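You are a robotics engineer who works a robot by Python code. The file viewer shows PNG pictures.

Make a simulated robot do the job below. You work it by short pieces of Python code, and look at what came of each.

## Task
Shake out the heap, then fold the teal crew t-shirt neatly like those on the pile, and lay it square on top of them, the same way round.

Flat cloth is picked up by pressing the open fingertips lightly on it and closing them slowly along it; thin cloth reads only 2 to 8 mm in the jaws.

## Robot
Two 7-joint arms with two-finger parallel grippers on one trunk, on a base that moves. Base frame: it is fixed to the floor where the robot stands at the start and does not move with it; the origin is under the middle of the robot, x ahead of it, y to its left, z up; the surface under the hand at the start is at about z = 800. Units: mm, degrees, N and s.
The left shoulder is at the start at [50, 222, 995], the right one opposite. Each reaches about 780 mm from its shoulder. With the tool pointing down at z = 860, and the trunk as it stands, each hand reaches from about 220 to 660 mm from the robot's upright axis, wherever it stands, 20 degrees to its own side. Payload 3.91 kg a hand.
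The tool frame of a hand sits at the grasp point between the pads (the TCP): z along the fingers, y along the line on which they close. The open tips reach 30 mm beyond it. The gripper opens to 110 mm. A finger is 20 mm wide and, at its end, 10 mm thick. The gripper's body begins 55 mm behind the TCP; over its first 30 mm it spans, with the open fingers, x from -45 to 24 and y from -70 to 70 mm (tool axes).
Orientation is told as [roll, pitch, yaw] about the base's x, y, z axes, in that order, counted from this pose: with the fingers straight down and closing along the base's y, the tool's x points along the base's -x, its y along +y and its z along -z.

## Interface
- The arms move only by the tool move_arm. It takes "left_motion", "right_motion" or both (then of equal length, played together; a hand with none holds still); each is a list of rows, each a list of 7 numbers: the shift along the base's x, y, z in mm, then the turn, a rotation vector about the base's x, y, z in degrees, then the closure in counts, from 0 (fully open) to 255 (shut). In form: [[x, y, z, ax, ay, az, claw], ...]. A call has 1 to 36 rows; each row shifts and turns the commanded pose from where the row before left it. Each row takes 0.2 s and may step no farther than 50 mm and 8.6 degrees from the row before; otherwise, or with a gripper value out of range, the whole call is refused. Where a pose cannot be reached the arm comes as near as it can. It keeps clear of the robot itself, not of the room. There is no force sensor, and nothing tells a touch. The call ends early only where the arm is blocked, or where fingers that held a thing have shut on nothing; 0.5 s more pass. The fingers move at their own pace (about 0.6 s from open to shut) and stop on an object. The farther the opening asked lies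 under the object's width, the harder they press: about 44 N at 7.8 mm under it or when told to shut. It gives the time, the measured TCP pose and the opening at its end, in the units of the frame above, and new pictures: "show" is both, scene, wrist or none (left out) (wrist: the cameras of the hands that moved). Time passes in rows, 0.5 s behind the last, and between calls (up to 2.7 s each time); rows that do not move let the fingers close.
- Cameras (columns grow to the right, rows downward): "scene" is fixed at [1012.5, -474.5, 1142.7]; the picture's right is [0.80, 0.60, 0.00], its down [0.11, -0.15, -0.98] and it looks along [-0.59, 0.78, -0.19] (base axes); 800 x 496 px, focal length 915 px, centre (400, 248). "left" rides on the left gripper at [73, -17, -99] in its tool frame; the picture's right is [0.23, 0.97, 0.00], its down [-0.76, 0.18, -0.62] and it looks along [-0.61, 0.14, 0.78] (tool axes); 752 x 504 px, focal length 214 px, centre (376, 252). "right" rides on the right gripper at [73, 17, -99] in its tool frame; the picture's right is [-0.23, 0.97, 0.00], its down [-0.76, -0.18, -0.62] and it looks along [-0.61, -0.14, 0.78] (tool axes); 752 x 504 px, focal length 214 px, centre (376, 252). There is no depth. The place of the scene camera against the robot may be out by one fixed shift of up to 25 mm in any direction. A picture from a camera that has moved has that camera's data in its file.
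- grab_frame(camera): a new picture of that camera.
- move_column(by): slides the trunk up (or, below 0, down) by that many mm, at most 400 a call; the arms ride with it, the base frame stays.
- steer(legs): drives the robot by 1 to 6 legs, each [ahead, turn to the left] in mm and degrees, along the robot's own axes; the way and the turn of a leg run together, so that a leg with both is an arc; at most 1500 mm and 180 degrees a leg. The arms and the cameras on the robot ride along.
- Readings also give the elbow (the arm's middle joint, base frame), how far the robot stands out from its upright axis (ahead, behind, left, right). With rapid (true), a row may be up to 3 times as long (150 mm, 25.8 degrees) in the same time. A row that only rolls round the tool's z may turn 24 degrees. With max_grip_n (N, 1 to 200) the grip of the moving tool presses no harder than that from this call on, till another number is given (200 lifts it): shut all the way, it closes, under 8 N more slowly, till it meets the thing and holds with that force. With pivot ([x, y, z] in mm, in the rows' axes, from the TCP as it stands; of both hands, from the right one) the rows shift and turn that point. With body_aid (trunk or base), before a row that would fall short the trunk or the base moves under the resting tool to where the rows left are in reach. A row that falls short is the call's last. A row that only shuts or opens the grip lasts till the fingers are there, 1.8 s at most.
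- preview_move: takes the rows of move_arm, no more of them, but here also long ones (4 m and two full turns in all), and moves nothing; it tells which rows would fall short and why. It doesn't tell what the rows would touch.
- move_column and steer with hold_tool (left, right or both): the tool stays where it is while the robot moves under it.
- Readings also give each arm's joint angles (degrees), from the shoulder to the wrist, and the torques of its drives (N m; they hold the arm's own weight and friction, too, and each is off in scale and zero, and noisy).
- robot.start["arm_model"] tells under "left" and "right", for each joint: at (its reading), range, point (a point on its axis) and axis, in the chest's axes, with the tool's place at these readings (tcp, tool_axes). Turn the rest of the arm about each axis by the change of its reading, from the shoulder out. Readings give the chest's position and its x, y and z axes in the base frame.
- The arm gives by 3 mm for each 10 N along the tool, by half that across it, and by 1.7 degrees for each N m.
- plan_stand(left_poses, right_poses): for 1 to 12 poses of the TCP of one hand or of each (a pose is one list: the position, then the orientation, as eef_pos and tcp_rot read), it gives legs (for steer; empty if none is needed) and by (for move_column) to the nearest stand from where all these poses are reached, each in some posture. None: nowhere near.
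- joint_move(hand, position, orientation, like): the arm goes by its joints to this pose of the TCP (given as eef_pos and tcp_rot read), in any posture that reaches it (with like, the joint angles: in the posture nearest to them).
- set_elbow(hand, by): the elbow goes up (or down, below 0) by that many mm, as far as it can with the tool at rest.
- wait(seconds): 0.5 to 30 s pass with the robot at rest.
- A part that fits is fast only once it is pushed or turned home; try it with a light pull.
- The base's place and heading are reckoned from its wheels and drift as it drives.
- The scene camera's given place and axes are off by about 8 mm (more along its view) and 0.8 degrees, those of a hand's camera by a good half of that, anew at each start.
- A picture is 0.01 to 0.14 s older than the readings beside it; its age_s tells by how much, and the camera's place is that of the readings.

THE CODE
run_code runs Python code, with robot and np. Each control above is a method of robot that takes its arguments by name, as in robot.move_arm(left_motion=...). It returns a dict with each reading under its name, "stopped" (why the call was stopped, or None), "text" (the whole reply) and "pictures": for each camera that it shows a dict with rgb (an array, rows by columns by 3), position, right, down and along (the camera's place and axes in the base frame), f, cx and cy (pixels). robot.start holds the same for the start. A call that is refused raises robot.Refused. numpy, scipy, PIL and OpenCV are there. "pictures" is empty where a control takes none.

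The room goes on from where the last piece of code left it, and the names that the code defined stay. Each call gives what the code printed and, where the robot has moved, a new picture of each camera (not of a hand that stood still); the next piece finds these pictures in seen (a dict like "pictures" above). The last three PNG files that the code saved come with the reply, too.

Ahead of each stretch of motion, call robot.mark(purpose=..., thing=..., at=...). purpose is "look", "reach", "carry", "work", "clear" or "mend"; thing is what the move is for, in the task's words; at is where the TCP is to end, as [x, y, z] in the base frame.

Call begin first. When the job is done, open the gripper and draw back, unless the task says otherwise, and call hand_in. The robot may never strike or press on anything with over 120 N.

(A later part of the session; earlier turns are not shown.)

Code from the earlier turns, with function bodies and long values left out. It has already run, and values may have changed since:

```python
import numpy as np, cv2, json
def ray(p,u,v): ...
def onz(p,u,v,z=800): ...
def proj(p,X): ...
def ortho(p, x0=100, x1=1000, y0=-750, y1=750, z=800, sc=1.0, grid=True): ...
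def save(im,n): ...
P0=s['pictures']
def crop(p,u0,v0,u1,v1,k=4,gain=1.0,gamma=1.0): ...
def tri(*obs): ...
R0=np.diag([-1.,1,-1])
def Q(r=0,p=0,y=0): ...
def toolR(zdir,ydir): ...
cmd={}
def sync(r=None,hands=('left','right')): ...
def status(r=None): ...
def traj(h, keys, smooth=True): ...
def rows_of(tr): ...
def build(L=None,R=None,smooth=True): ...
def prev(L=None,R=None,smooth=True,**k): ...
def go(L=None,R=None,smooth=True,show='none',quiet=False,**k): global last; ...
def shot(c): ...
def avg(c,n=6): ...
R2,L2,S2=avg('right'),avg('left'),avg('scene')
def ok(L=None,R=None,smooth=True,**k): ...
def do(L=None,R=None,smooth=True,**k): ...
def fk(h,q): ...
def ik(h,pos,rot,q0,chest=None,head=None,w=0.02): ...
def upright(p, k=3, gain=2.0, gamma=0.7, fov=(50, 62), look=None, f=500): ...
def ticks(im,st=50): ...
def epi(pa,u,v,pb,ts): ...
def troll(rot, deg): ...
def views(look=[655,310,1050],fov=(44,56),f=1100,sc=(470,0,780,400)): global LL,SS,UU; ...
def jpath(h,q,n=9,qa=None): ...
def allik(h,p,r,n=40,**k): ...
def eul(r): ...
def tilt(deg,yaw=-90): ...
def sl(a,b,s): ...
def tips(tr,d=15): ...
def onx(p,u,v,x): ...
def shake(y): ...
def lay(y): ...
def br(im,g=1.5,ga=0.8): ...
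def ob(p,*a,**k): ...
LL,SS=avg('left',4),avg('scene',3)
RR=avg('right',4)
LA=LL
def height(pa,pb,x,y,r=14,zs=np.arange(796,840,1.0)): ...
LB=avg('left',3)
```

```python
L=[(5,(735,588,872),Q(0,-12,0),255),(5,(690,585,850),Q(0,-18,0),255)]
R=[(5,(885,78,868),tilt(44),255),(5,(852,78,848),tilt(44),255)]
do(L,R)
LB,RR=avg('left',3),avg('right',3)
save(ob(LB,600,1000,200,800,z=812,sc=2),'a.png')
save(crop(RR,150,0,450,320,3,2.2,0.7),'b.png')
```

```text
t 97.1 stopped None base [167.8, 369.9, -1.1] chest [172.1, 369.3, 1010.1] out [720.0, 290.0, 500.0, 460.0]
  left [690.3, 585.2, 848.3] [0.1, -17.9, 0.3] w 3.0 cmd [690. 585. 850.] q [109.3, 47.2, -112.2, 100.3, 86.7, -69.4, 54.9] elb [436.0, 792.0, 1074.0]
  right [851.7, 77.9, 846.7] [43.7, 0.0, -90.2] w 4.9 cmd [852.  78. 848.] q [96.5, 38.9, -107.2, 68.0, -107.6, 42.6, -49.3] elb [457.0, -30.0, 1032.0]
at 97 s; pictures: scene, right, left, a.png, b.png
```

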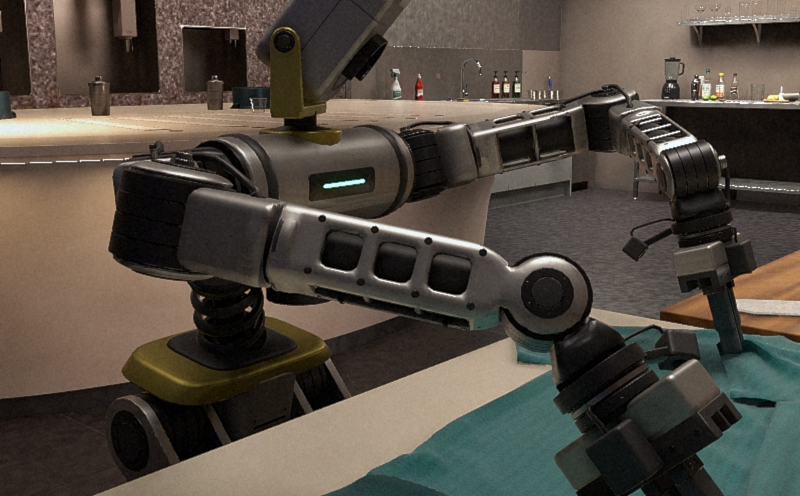

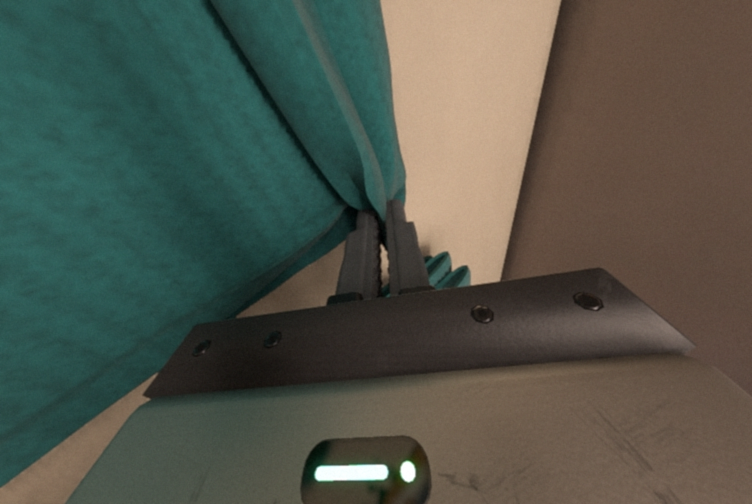

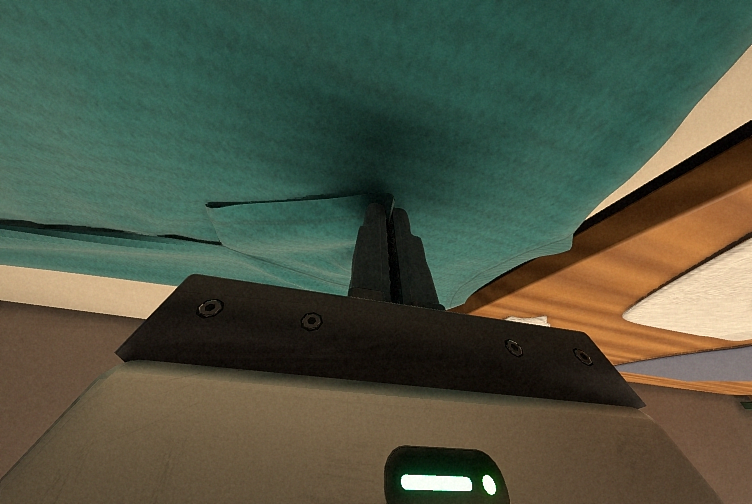

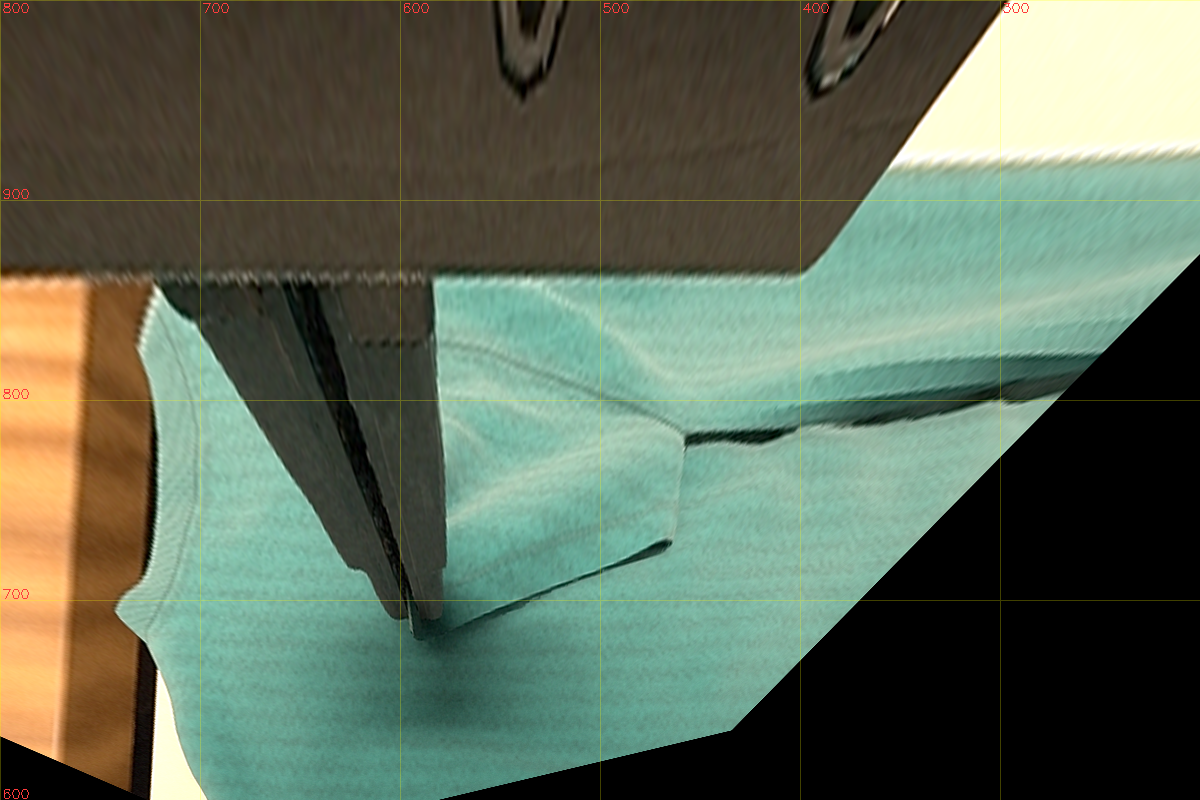

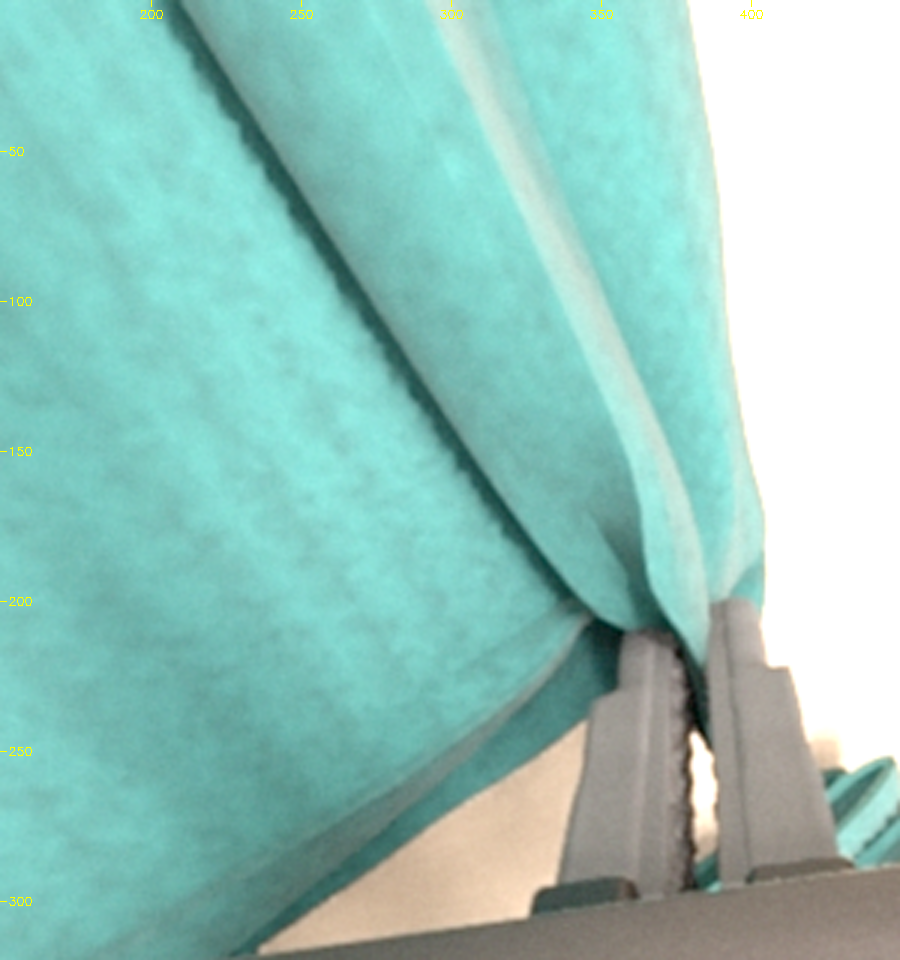

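```python
robot.mark(purpose='clear',thing='far side of the t-shirt',at=[680,590,930])
L=[(1,(689,587,844),None,255),(2,(689,592,844),None,180),(1,None,None,180),(3,(682,597,905),None,170)]
R=[(1,(850,78,846),None,255),(2,(849,78,849),None,198),(1,None,None,198),(3,(805,76,895),None,190)]
do(L,R)
robot.mark(purpose='reach',thing='near sleeve and hem corner',at=[430,585,832])
L=[(12,(610,560,1090),Q(0,-14,-25),100)]
R=[(12,(650,140,1090),Q(0,-14,-25),100)]
do(L,R)
LA,RA,SS=avg('left',4),avg('right',4),avg('scene',3)
save(np.vstack([ob(LA,480,1000,-20,800,z=812,sc=1.5),ob(RA,480,1000,-20,800,z=812,sc=1.5)]),'a.png')
```

```text
t 99.2 stopped None base [167.8, 369.9, -1.1] chest [172.1, 369.4, 1009.9] out [680.0, 290.0, 510.0, 500.0]
  left [682.7, 597.3, 903.9] [0.0, -18.0, 0.2] w 36.9 cmd [682. 597. 905.] q [116.0, 49.5, -110.4, 100.7, 92.2, -75.4, 51.3] elb [420.0, 801.0, 1094.0]
  right [804.7, 76.1, 893.9] [44.0, 0.0, -90.3] w 28.1 cmd [805.  76. 895.] q [103.7, 47.9, -106.7, 84.4, -110.6, 50.0, -43.6] elb [423.0, -66.0, 1055.0]
t 102.0 stopped None base [167.8, 369.9, -1.1] chest [172.0, 369.3, 1009.9] out [520.0, 290.0, 480.0, 450.0]
  left [609.9, 559.7, 1088.6] [0.2, -14.0, -24.8] w 66.9 cmd [ 610.  560. 1090.] q [131.2, 44.8, -95.1, 93.2, 114.7, -99.4, 27.7] elb [400.0, 783.0, 1157.0]
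  right [650.0, 140.0, 1088.0] [-0.2, -14.2, -24.8] w 67.3 cmd [ 650.  140. 1090.] q [129.4, 36.9, -98.5, 81.3, -74.6, 104.7, -113.3] elb [410.0, -20.0, 1166.0]
at 102 s; pictures: scene, right, left, a.png
```

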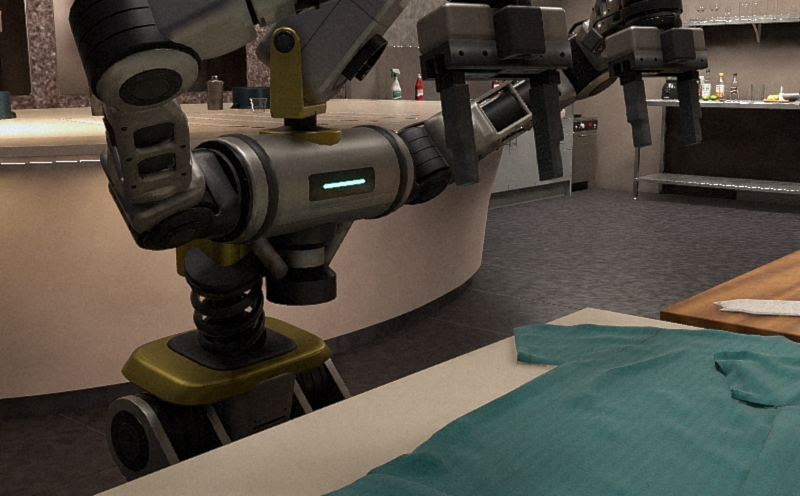

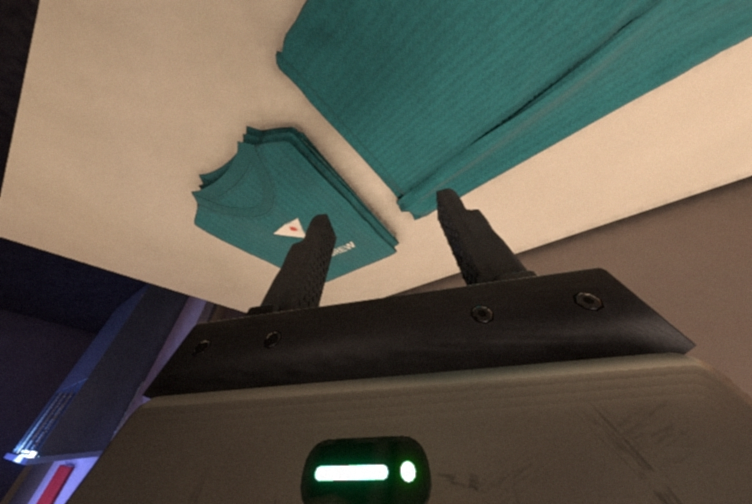

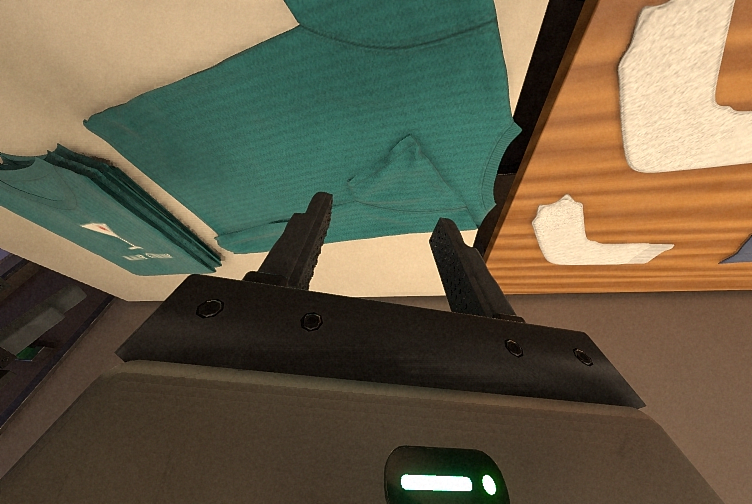

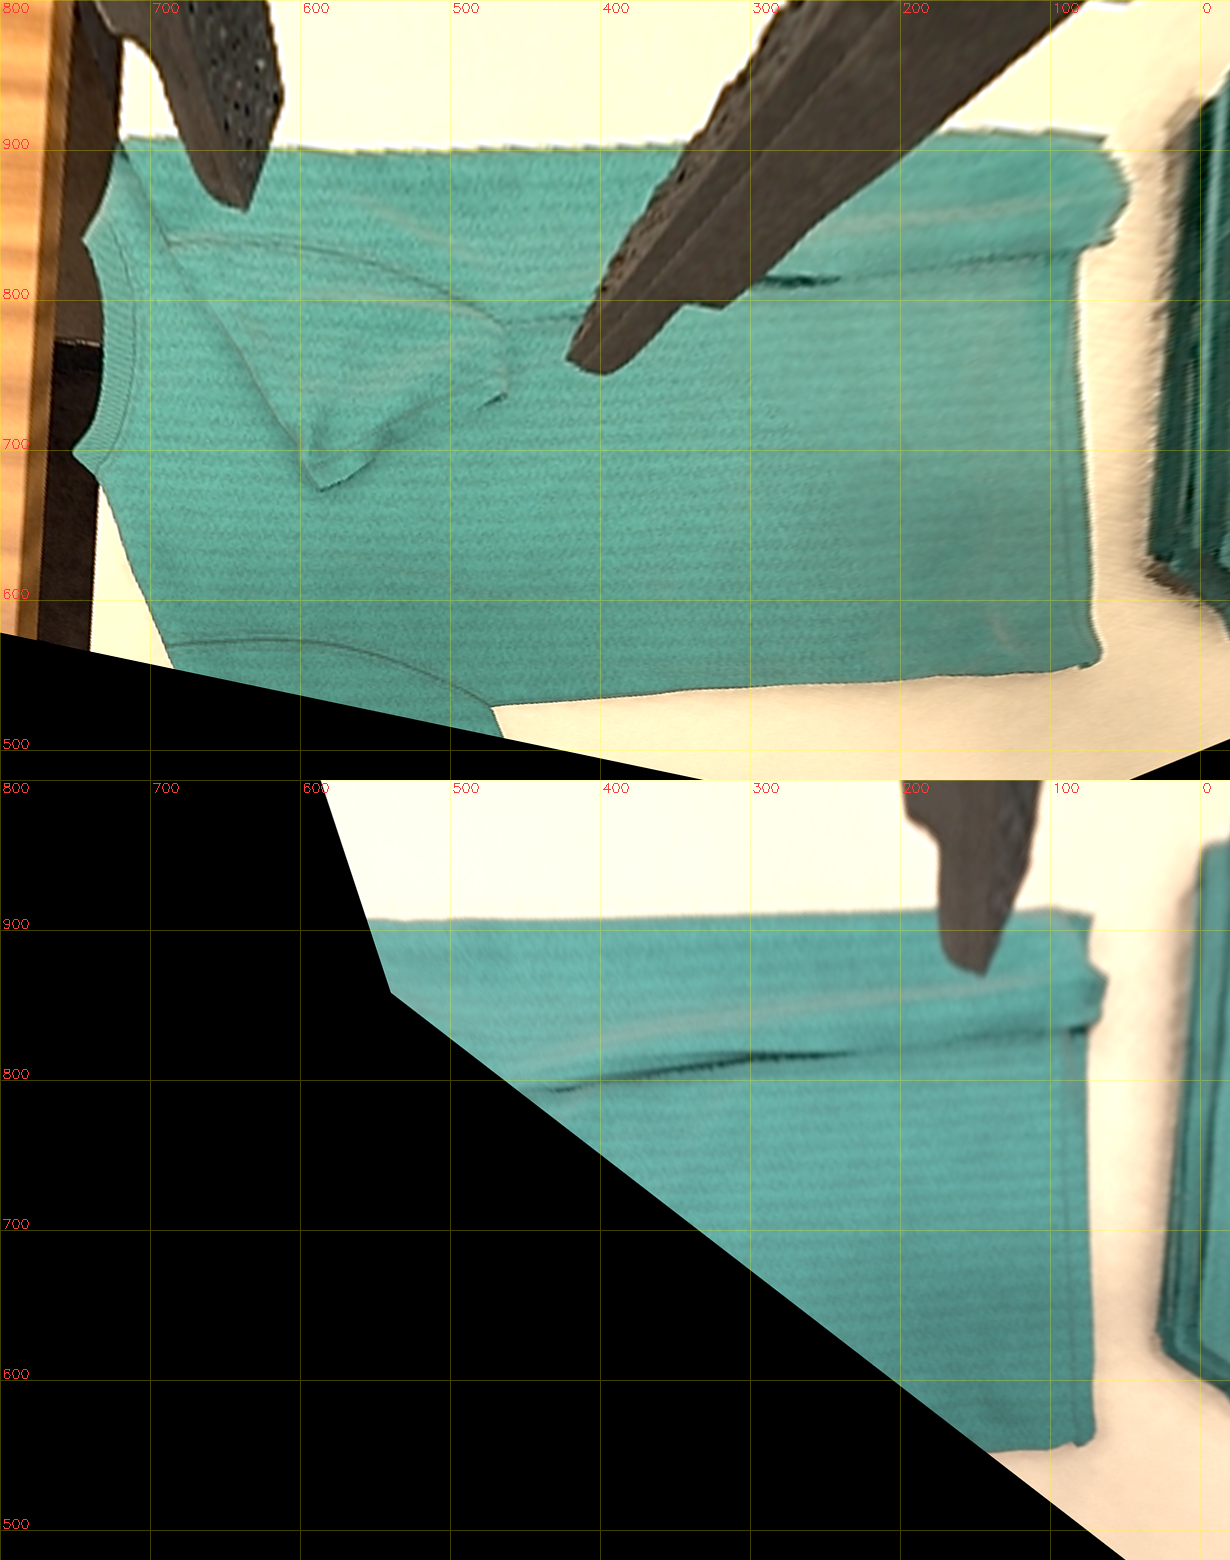

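```python
last=robot.move_column(by=190,hold_tool='both');sync();status()
L=[(10,(440,570,935),Q(0,0,-90),115)]
R=[(10,(562,88,900),Q(0,0,-90),125)]
do(L,R)
LB,RB,SS=avg('left',4),avg('right',4),avg('scene',3)
save(ob(LB,340,620,400,720,z=805,sc=3),'a.png');save(ob(RB,480,720,-20,220,z=805,sc=3),'b.png')
save(crop(SS,480,280,640,400,6,2.0,0.7),'c.png')
```

```text
t 105.2 stopped None base [167.8, 369.9, -1.1] chest [172.0, 369.4, 1197.5] out [520.0, 290.0, 520.0, 490.0]
  left [610.4, 560.1, 1087.4] [0.1, -13.9, -24.8] w 66.9 cmd [ 610.4  560.1 1087.4] q [116.0, 53.9, -106.7, 114.5, 97.5, -76.7, 35.5] elb [405.0, 816.0, 1276.0]
  right [649.9, 139.6, 1086.8] [-0.2, -14.1, -24.9] w 67.3 cmd [ 649.9  139.6 1086.8] q [114.6, 45.6, -108.3, 102.6, -87.4, 83.5, -101.2] elb [418.0, -57.0, 1284.0]
t 107.7 stopped None base [167.8, 369.9, -1.1] chest [172.0, 369.4, 1200.5] out [450.0, 290.0, 540.0, 540.0]
  left [440.1, 570.3, 936.8] [0.1, -0.3, -89.9] w 60.8 cmd [440. 570. 935.] q [100.6, 61.1, -121.9, 142.4, 74.7, -72.0, -6.4] elb [389.0, 840.0, 1219.0]
  right [562.0, 87.7, 900.8] [0.2, 0.0, -90.0] w 57.0 cmd [562.  88. 900.] q [95.5, 59.4, -118.7, 110.8, -96.3, 66.5, -39.1] elb [380.0, -104.0, 1207.0]
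at 108 s; pictures: scene, right, left, a.png, b.png, c.png
```

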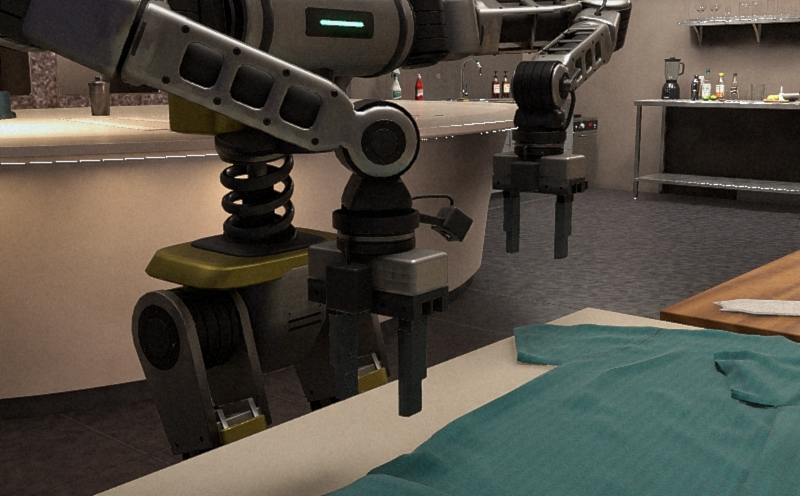

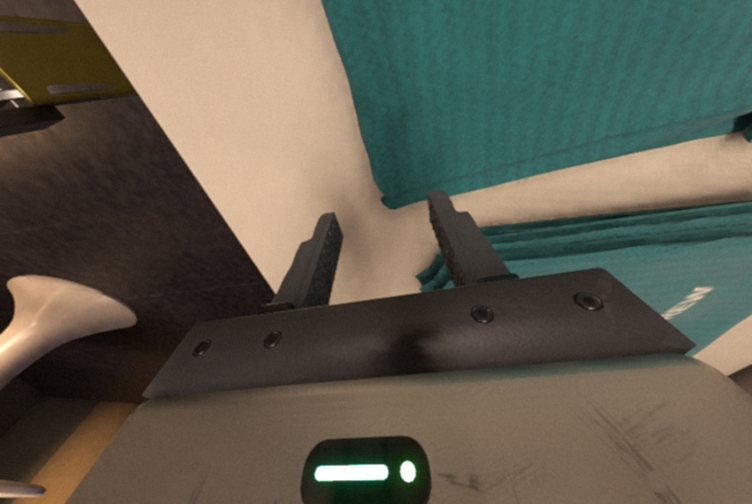

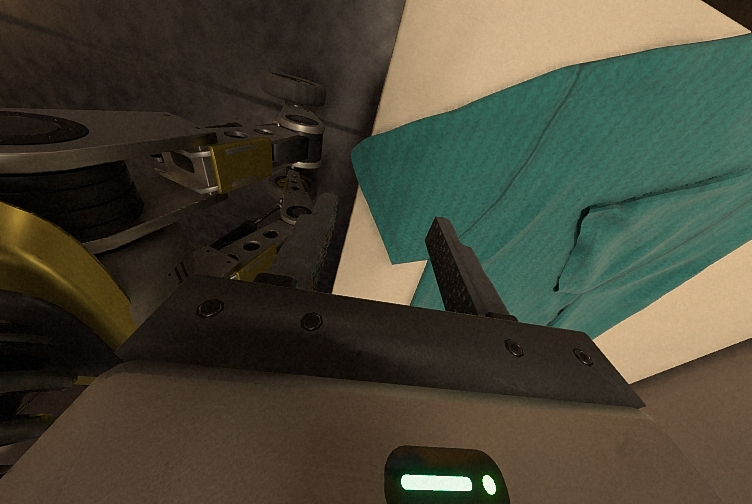

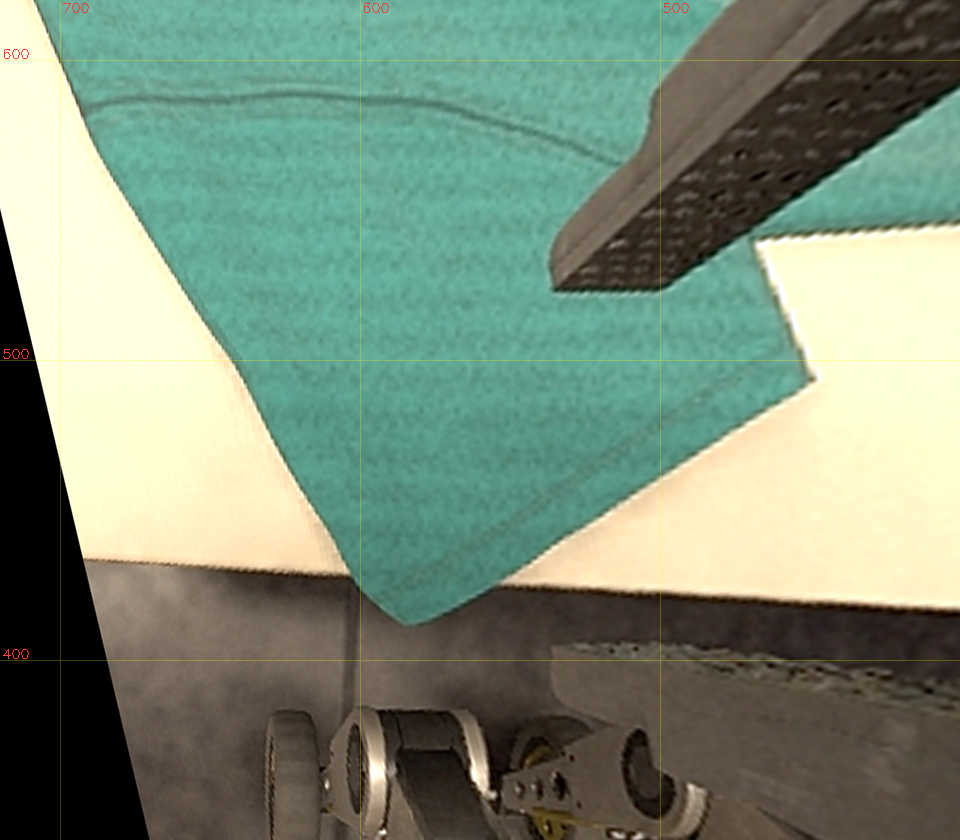

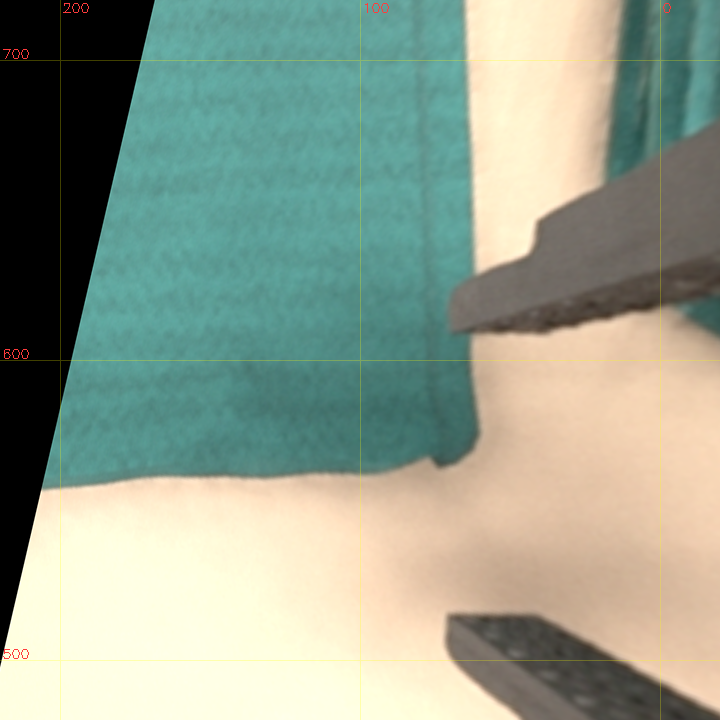

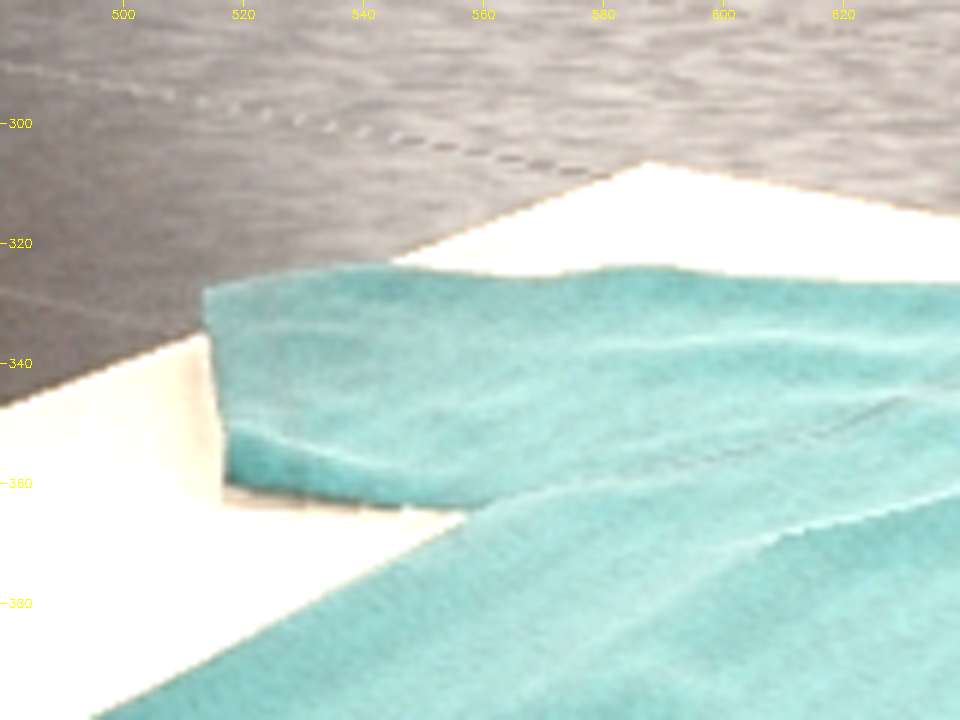

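```python
def fing(h,r,p):
    M=Q(*r[h+'_tcp_rot']).as_matrix()@R0;t=np.array(r[h+'_eef_pos']);w=r[h+'_grip_width']/2
    return [proj(p,t+M@np.array([sx*10,sy*w,30])).round(1).tolist() for sy in(-1,1) for sx in(1,-1)]
print('L',fing('left',robot.start,P0['left']));print('R',fing('right',robot.start,P0['right']))
print('scene L',fing('left',last,SS));print('scene R',fing('right',last,SS))
save(np.vstack([crop(L2,260,170,520,270,6,2.2,0.7),crop(R2,260,170,520,270,6,2.2,0.7)]),'a.png')
save(np.hstack([crop(SS,490,220,590,280,7,2.4,0.7),crop(SS,325,370,425,430,7,2.4,0.7)]),'b.png')
```

```text
L [[291.5, 188.5], [291.8, 216.4], [455.1, 223.6], [443.0, 246.1]]
R [[294.2, 223.5], [306.4, 246.0], [456.6, 188.8], [456.6, 216.5]]
scene L [[516.5, 252.1], [508.9, 254.3], [557.3, 257.4], [550.0, 259.8]]
scene R [[357.6, 396.6], [342.3, 403.2], [411.2, 411.0], [396.4, 418.2]]
at 108 s; pictures: a.png, b.png
```

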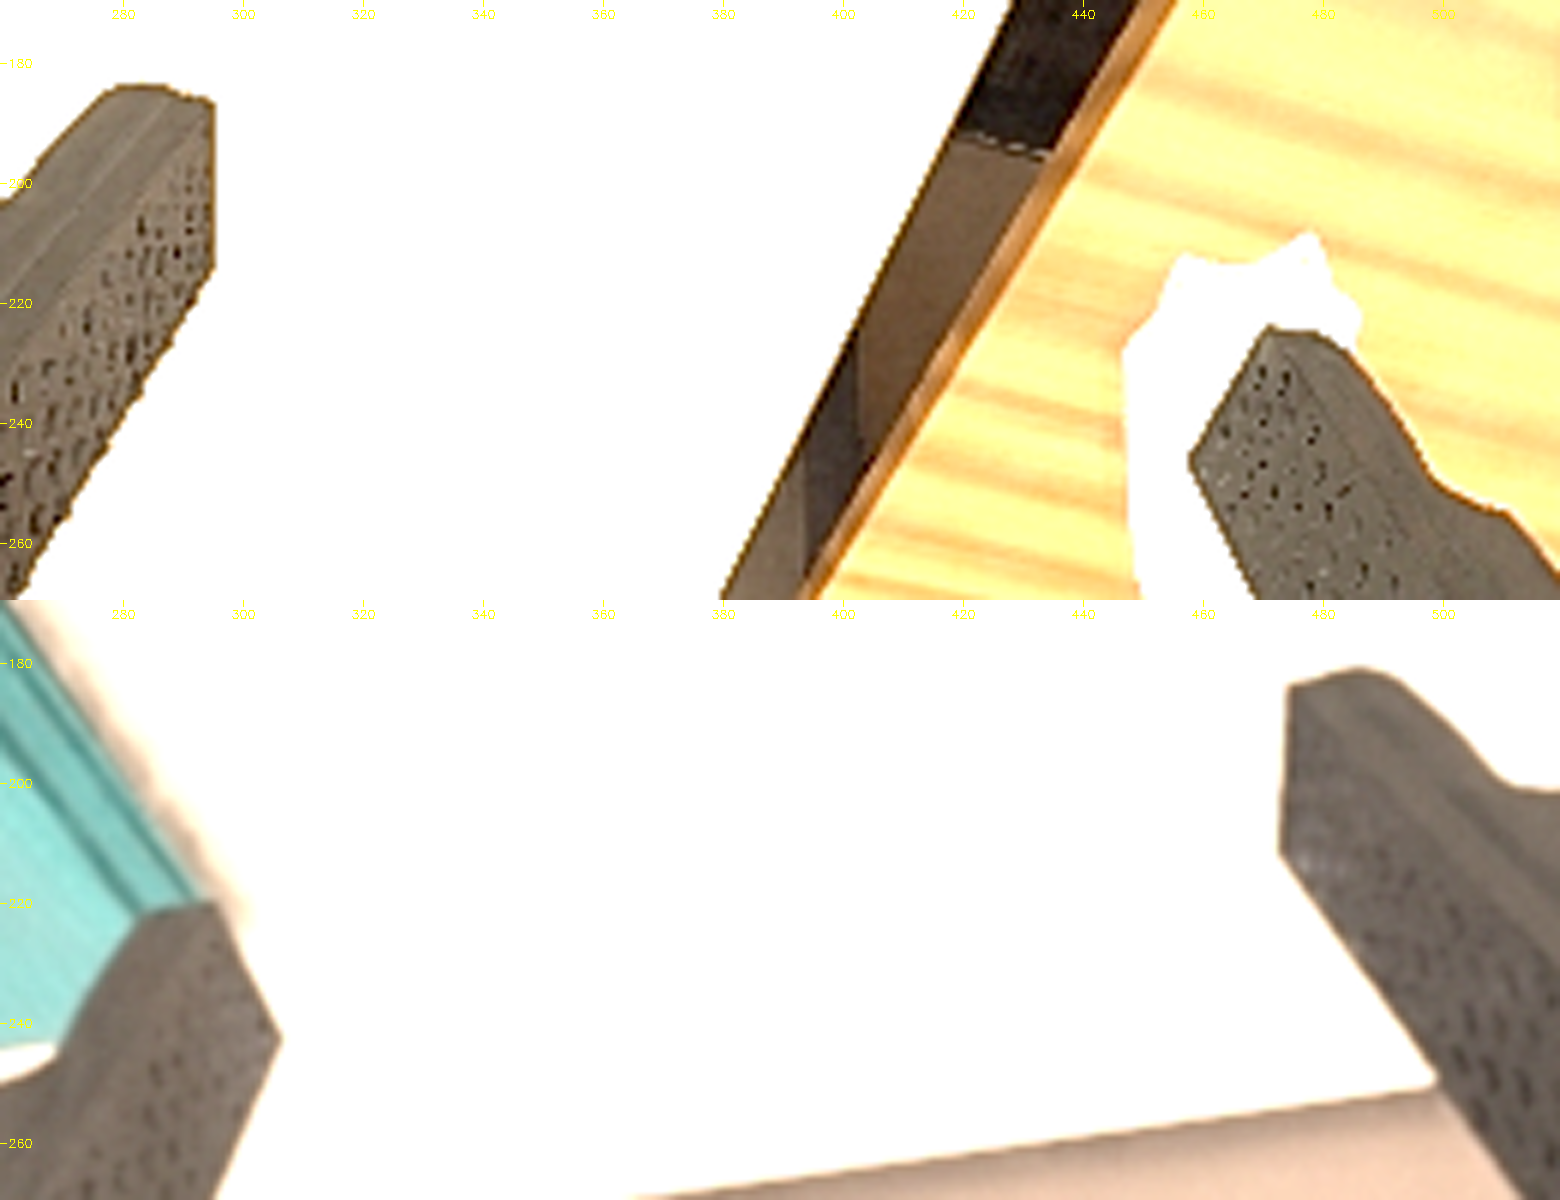

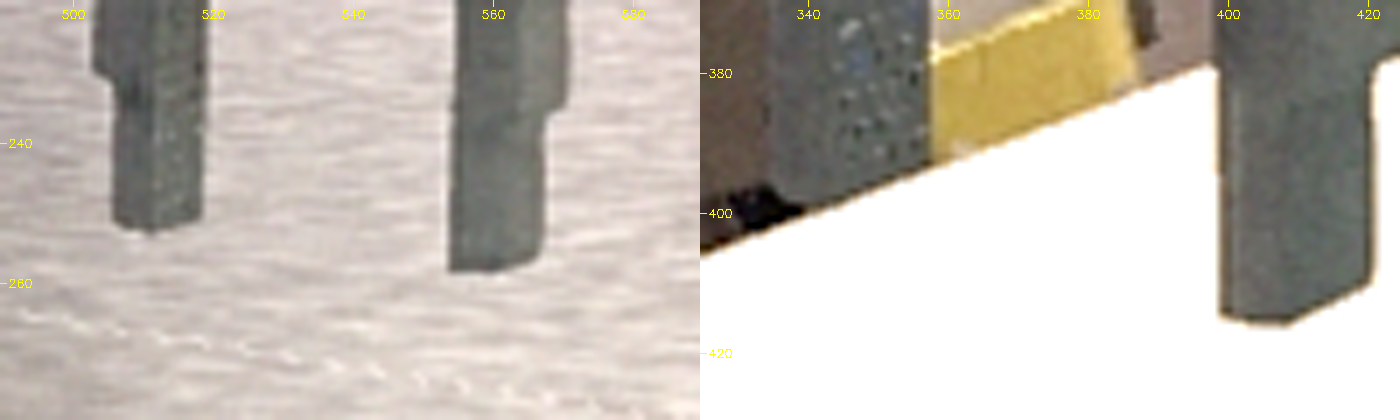

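```python
CAM={'left':dict(r=[0.229,0.974,0],d=[-0.761,0.179,-0.623],a=[-0.607,0.142,0.782],dp=[-0.5,-6,0]),'right':dict(r=[-0.229,0.974,0],d=[-0.761,-0.179,-0.623],a=[-0.607,-0.142,0.782],dp=[-3,-5.7,0])}
def cal(p,h):
    c=CAM[h];M=np.array([p['right'],p['down'],p['along']]).T@np.array([c['r'],c['d'],c['a']])
    q=dict(p);q['position']=np.array(p['position'])+M@c['dp'];return q
def cam(h,n=4): return cal(avg(h,n),h)
robot.mark(purpose='reach',thing='near cuff and hem corner',at=[415,580,832])
L=[(4,(415,580,845),None,115),(2,(415,580,833),None,115)]
R=[(4,(561.5,80,845),None,125),(2,(561.5,80,832.5),None,125)]
do(L,R)
L=[(7,(443,580,832.5),None,255),(1,None,None,255)]
R=[(7,(587.5,80,832),None,255),(1,None,None,255)]
do(L,R,smooth=False)
LB,RB,SS=cam('left'),cam('right'),avg('scene',3)
save(np.hstack([crop(LB,280,120,500,310,4,2.0,0.7),crop(RB,280,120,500,310,4,2.0,0.7)]),'a.png')
```

```text
t 109.2 stopped None base [167.8, 369.9, -1.1] chest [172.0, 369.4, 1199.5] out [450.0, 290.0, 540.0, 530.0]
  left [415.8, 580.0, 834.6] [0.1, -0.3, -89.8] w 60.8 cmd [415. 580. 833.] q [78.3, 59.9, -124.4, 135.8, 51.0, -65.3, -2.2] elb [389.0, 837.0, 1155.0]
  right [561.5, 79.8, 833.6] [0.1, 0.0, -90.0] w 57.0 cmd [561.5  80.  832.5] q [86.8, 56.2, -120.9, 104.2, -101.4, 58.0, -39.3] elb [392.0, -95.0, 1179.0]
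t 111.1 stopped None base [167.8, 369.9, -1.1] chest [171.8, 369.4, 1200.1] out [480.0, 290.0, 530.0, 520.0]
  left [443.4, 580.2, 834.1] [0.1, -0.3, -90.2] w 0.0 cmd [443.  580.  832.5] q [79.8, 58.3, -122.6, 130.9, 56.3, -63.9, -6.9] elb [397.0, 832.0, 1159.0]
  right [587.8, 79.6, 833.3] [0.1, 0.0, -90.0] w 3.4 cmd [587.5  80.  832. ] q [86.9, 52.5, -120.6, 97.8, -97.3, 57.5, -43.2] elb [407.0, -83.0, 1180.0]
at 111 s; pictures: scene, right, left, a.png
```

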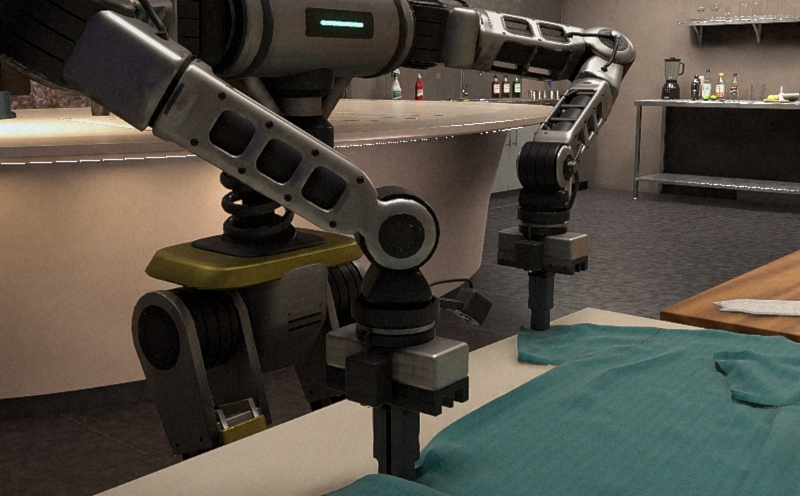

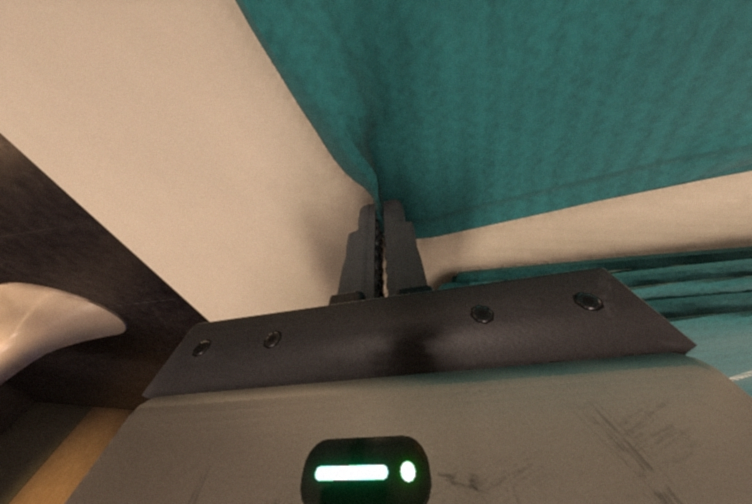

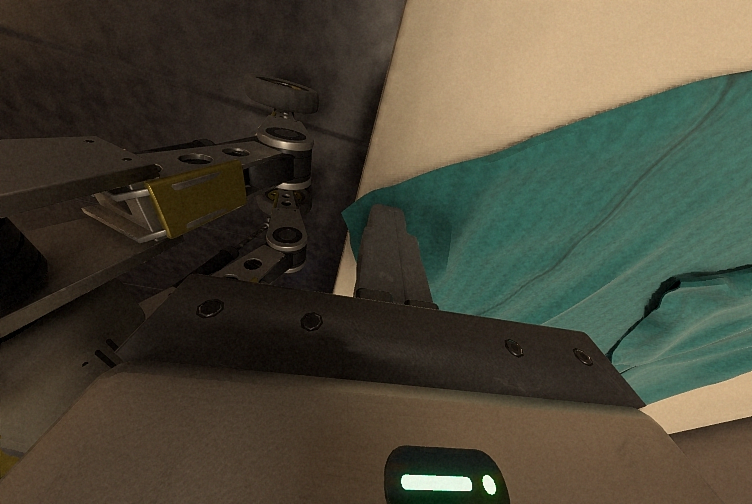

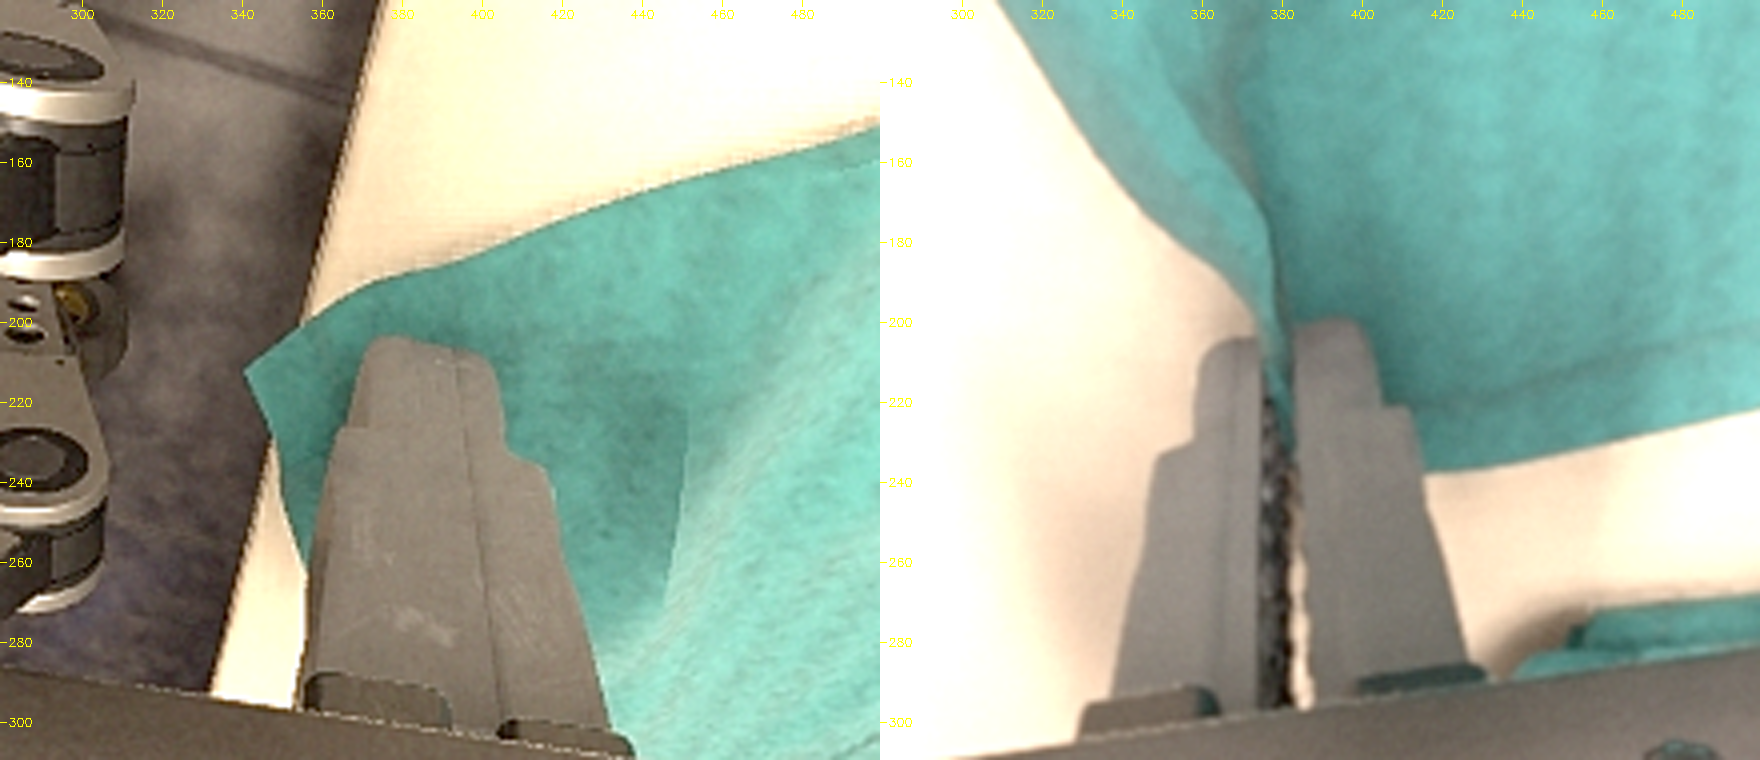

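```python
robot.mark(purpose='mend',thing='near cuff',at=[455,580,829])
do(L=[(1,(446,580,848),None,255),(2,(455,580,850),None,140),(1,None,None,140),(2,(455,580,828.5),None,140)])
do(L=[(7,(470,580,828.8),None,255),(1,None,None,255)],smooth=False)
LB=cam('left')
save(crop(LB,280,120,500,310,4,2.0,0.7),'a.png')
```

```text
t 112.8 stopped None base [167.8, 369.9, -1.1] chest [171.6, 369.4, 1200.3] out [480.0, 290.0, 530.0, 520.0]
  left [455.4, 580.1, 832.5] [0.2, -0.2, -90.2] w 49.8 cmd [455.  580.  828.5] q [79.7, 57.5, -121.4, 128.6, 57.9, -63.6, -8.7] elb [400.0, 829.0, 1159.0]
  right [587.5, 79.6, 833.3] [0.2, 0.0, -90.0] w 3.4 cmd [587.5  80.  832. ] q [86.9, 52.5, -120.6, 97.8, -97.4, 57.5, -43.1] elb [407.0, -83.0, 1180.0]
t 114.6 stopped None base [167.8, 369.9, -1.1] chest [171.5, 369.3, 1200.1] out [480.0, 290.0, 530.0, 520.0]
  left [469.5, 579.5, 832.4] [0.0, -0.5, -90.0] w 3.0 cmd [470.  580.  828.8] q [80.2, 56.6, -120.3, 125.9, 60.7, -63.0, -11.1] elb [404.9, 826.0, 1160.0]
  right [587.4, 79.5, 833.3] [0.2, 0.0, -90.0] w 3.4 cmd [587.5  80.  832. ] q [86.9, 52.6, -120.6, 97.8, -97.3, 57.5, -43.1] elb [407.0, -82.9, 1179.0]
at 115 s; pictures: scene, left, a.png
```

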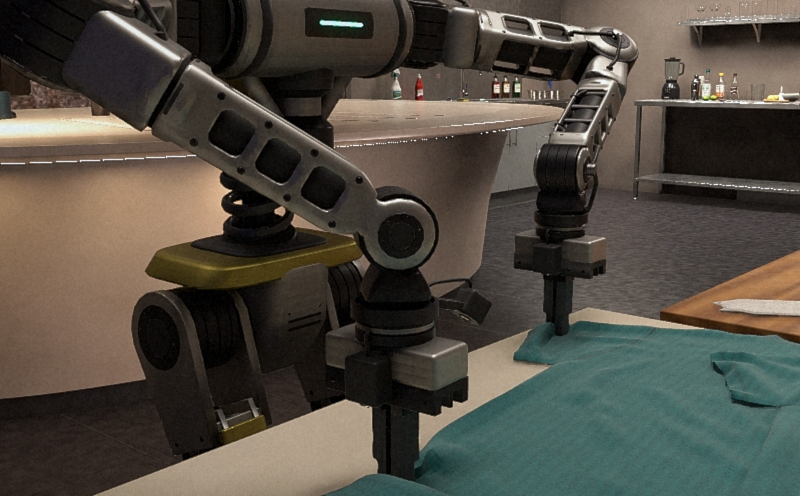

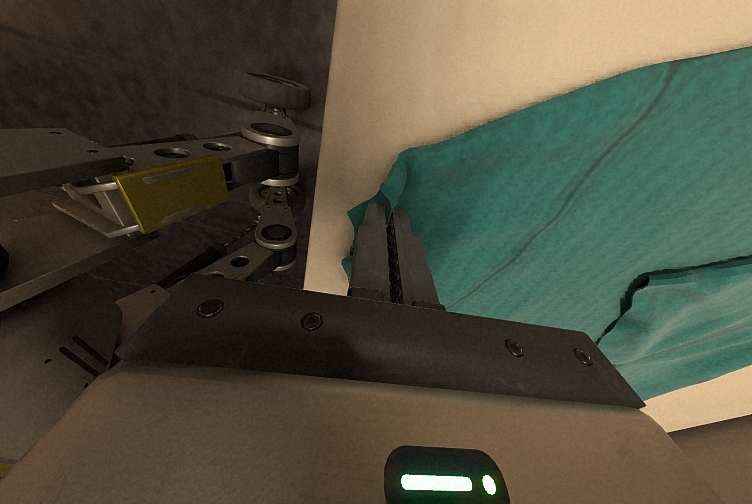

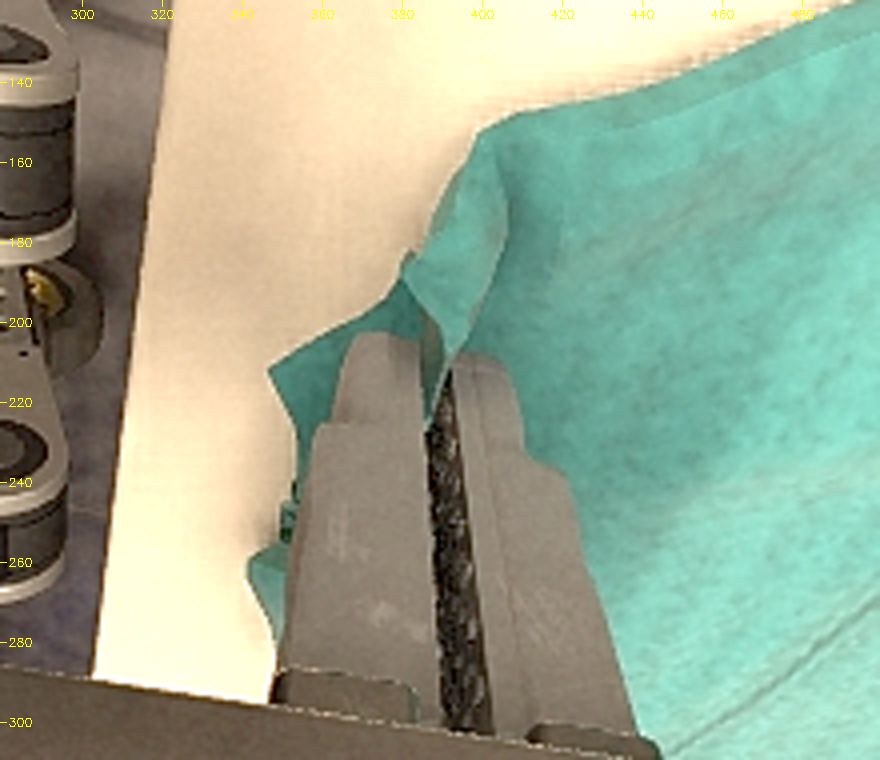

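```python
def arc(h,x1,y1,z1,H,t1,n=14):
    p0,r0=cmd[h];keys=[]
    for i in range(1,n+1):
        s=i/n;e=(1-np.cos(np.pi*s))/2;a=t1*e
        tip=np.array([p0[0]+(x1-p0[0])*e,p0[1]+(y1-p0[1])*e,(p0[2]-30)+(z1-(p0[2]-30))*s+H*np.sin(np.pi*s)])
        keys.append((1,tip-30*np.array([np.sin(np.radians(a)),0,-np.cos(np.radians(a))]),tilt(a),255))
    return keys
L=arc('left',797,580,825,128,16,16);R=arc('right',684,80,817,40,-14,16)
robot.mark(purpose='work',thing='t-shirt (fold the near side in)',at=[790,580,854])
do(L,R,smooth=False)
LB,RB,SS=cam('left'),cam('right'),avg('scene',3)
save(np.hstack([ob(LB,560,960,380,760,z=812,sc=2),ob(RB,560,960,-20,300,z=812,sc=2)]),'a.png')
save(ob(SS,500,850,50,760,z=810,sc=1.8),'c.png')
```

```text
t 118.3 stopped None base [167.8, 369.9, -1.1] chest [171.8, 369.4, 1199.5] out [650.0, 290.0, 410.0, 420.0]
  left [788.7, 580.0, 854.4] [16.0, -0.3, -89.9] w 3.0 cmd [788.7 580.  853.8] q [80.2, 26.5, -107.3, 56.1, 85.0, -53.7, -53.9] elb [498.0, 701.0, 1147.0]
  right [691.0, 79.7, 847.5] [-13.7, -0.2, -90.2] w 3.4 cmd [691.3  80.  846.1] q [81.5, 28.5, -113.2, 49.4, -73.2, 77.7, -72.6] elb [482.0, 16.0, 1152.0]
at 118 s; pictures: scene, right, left, a.png, c.png
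```

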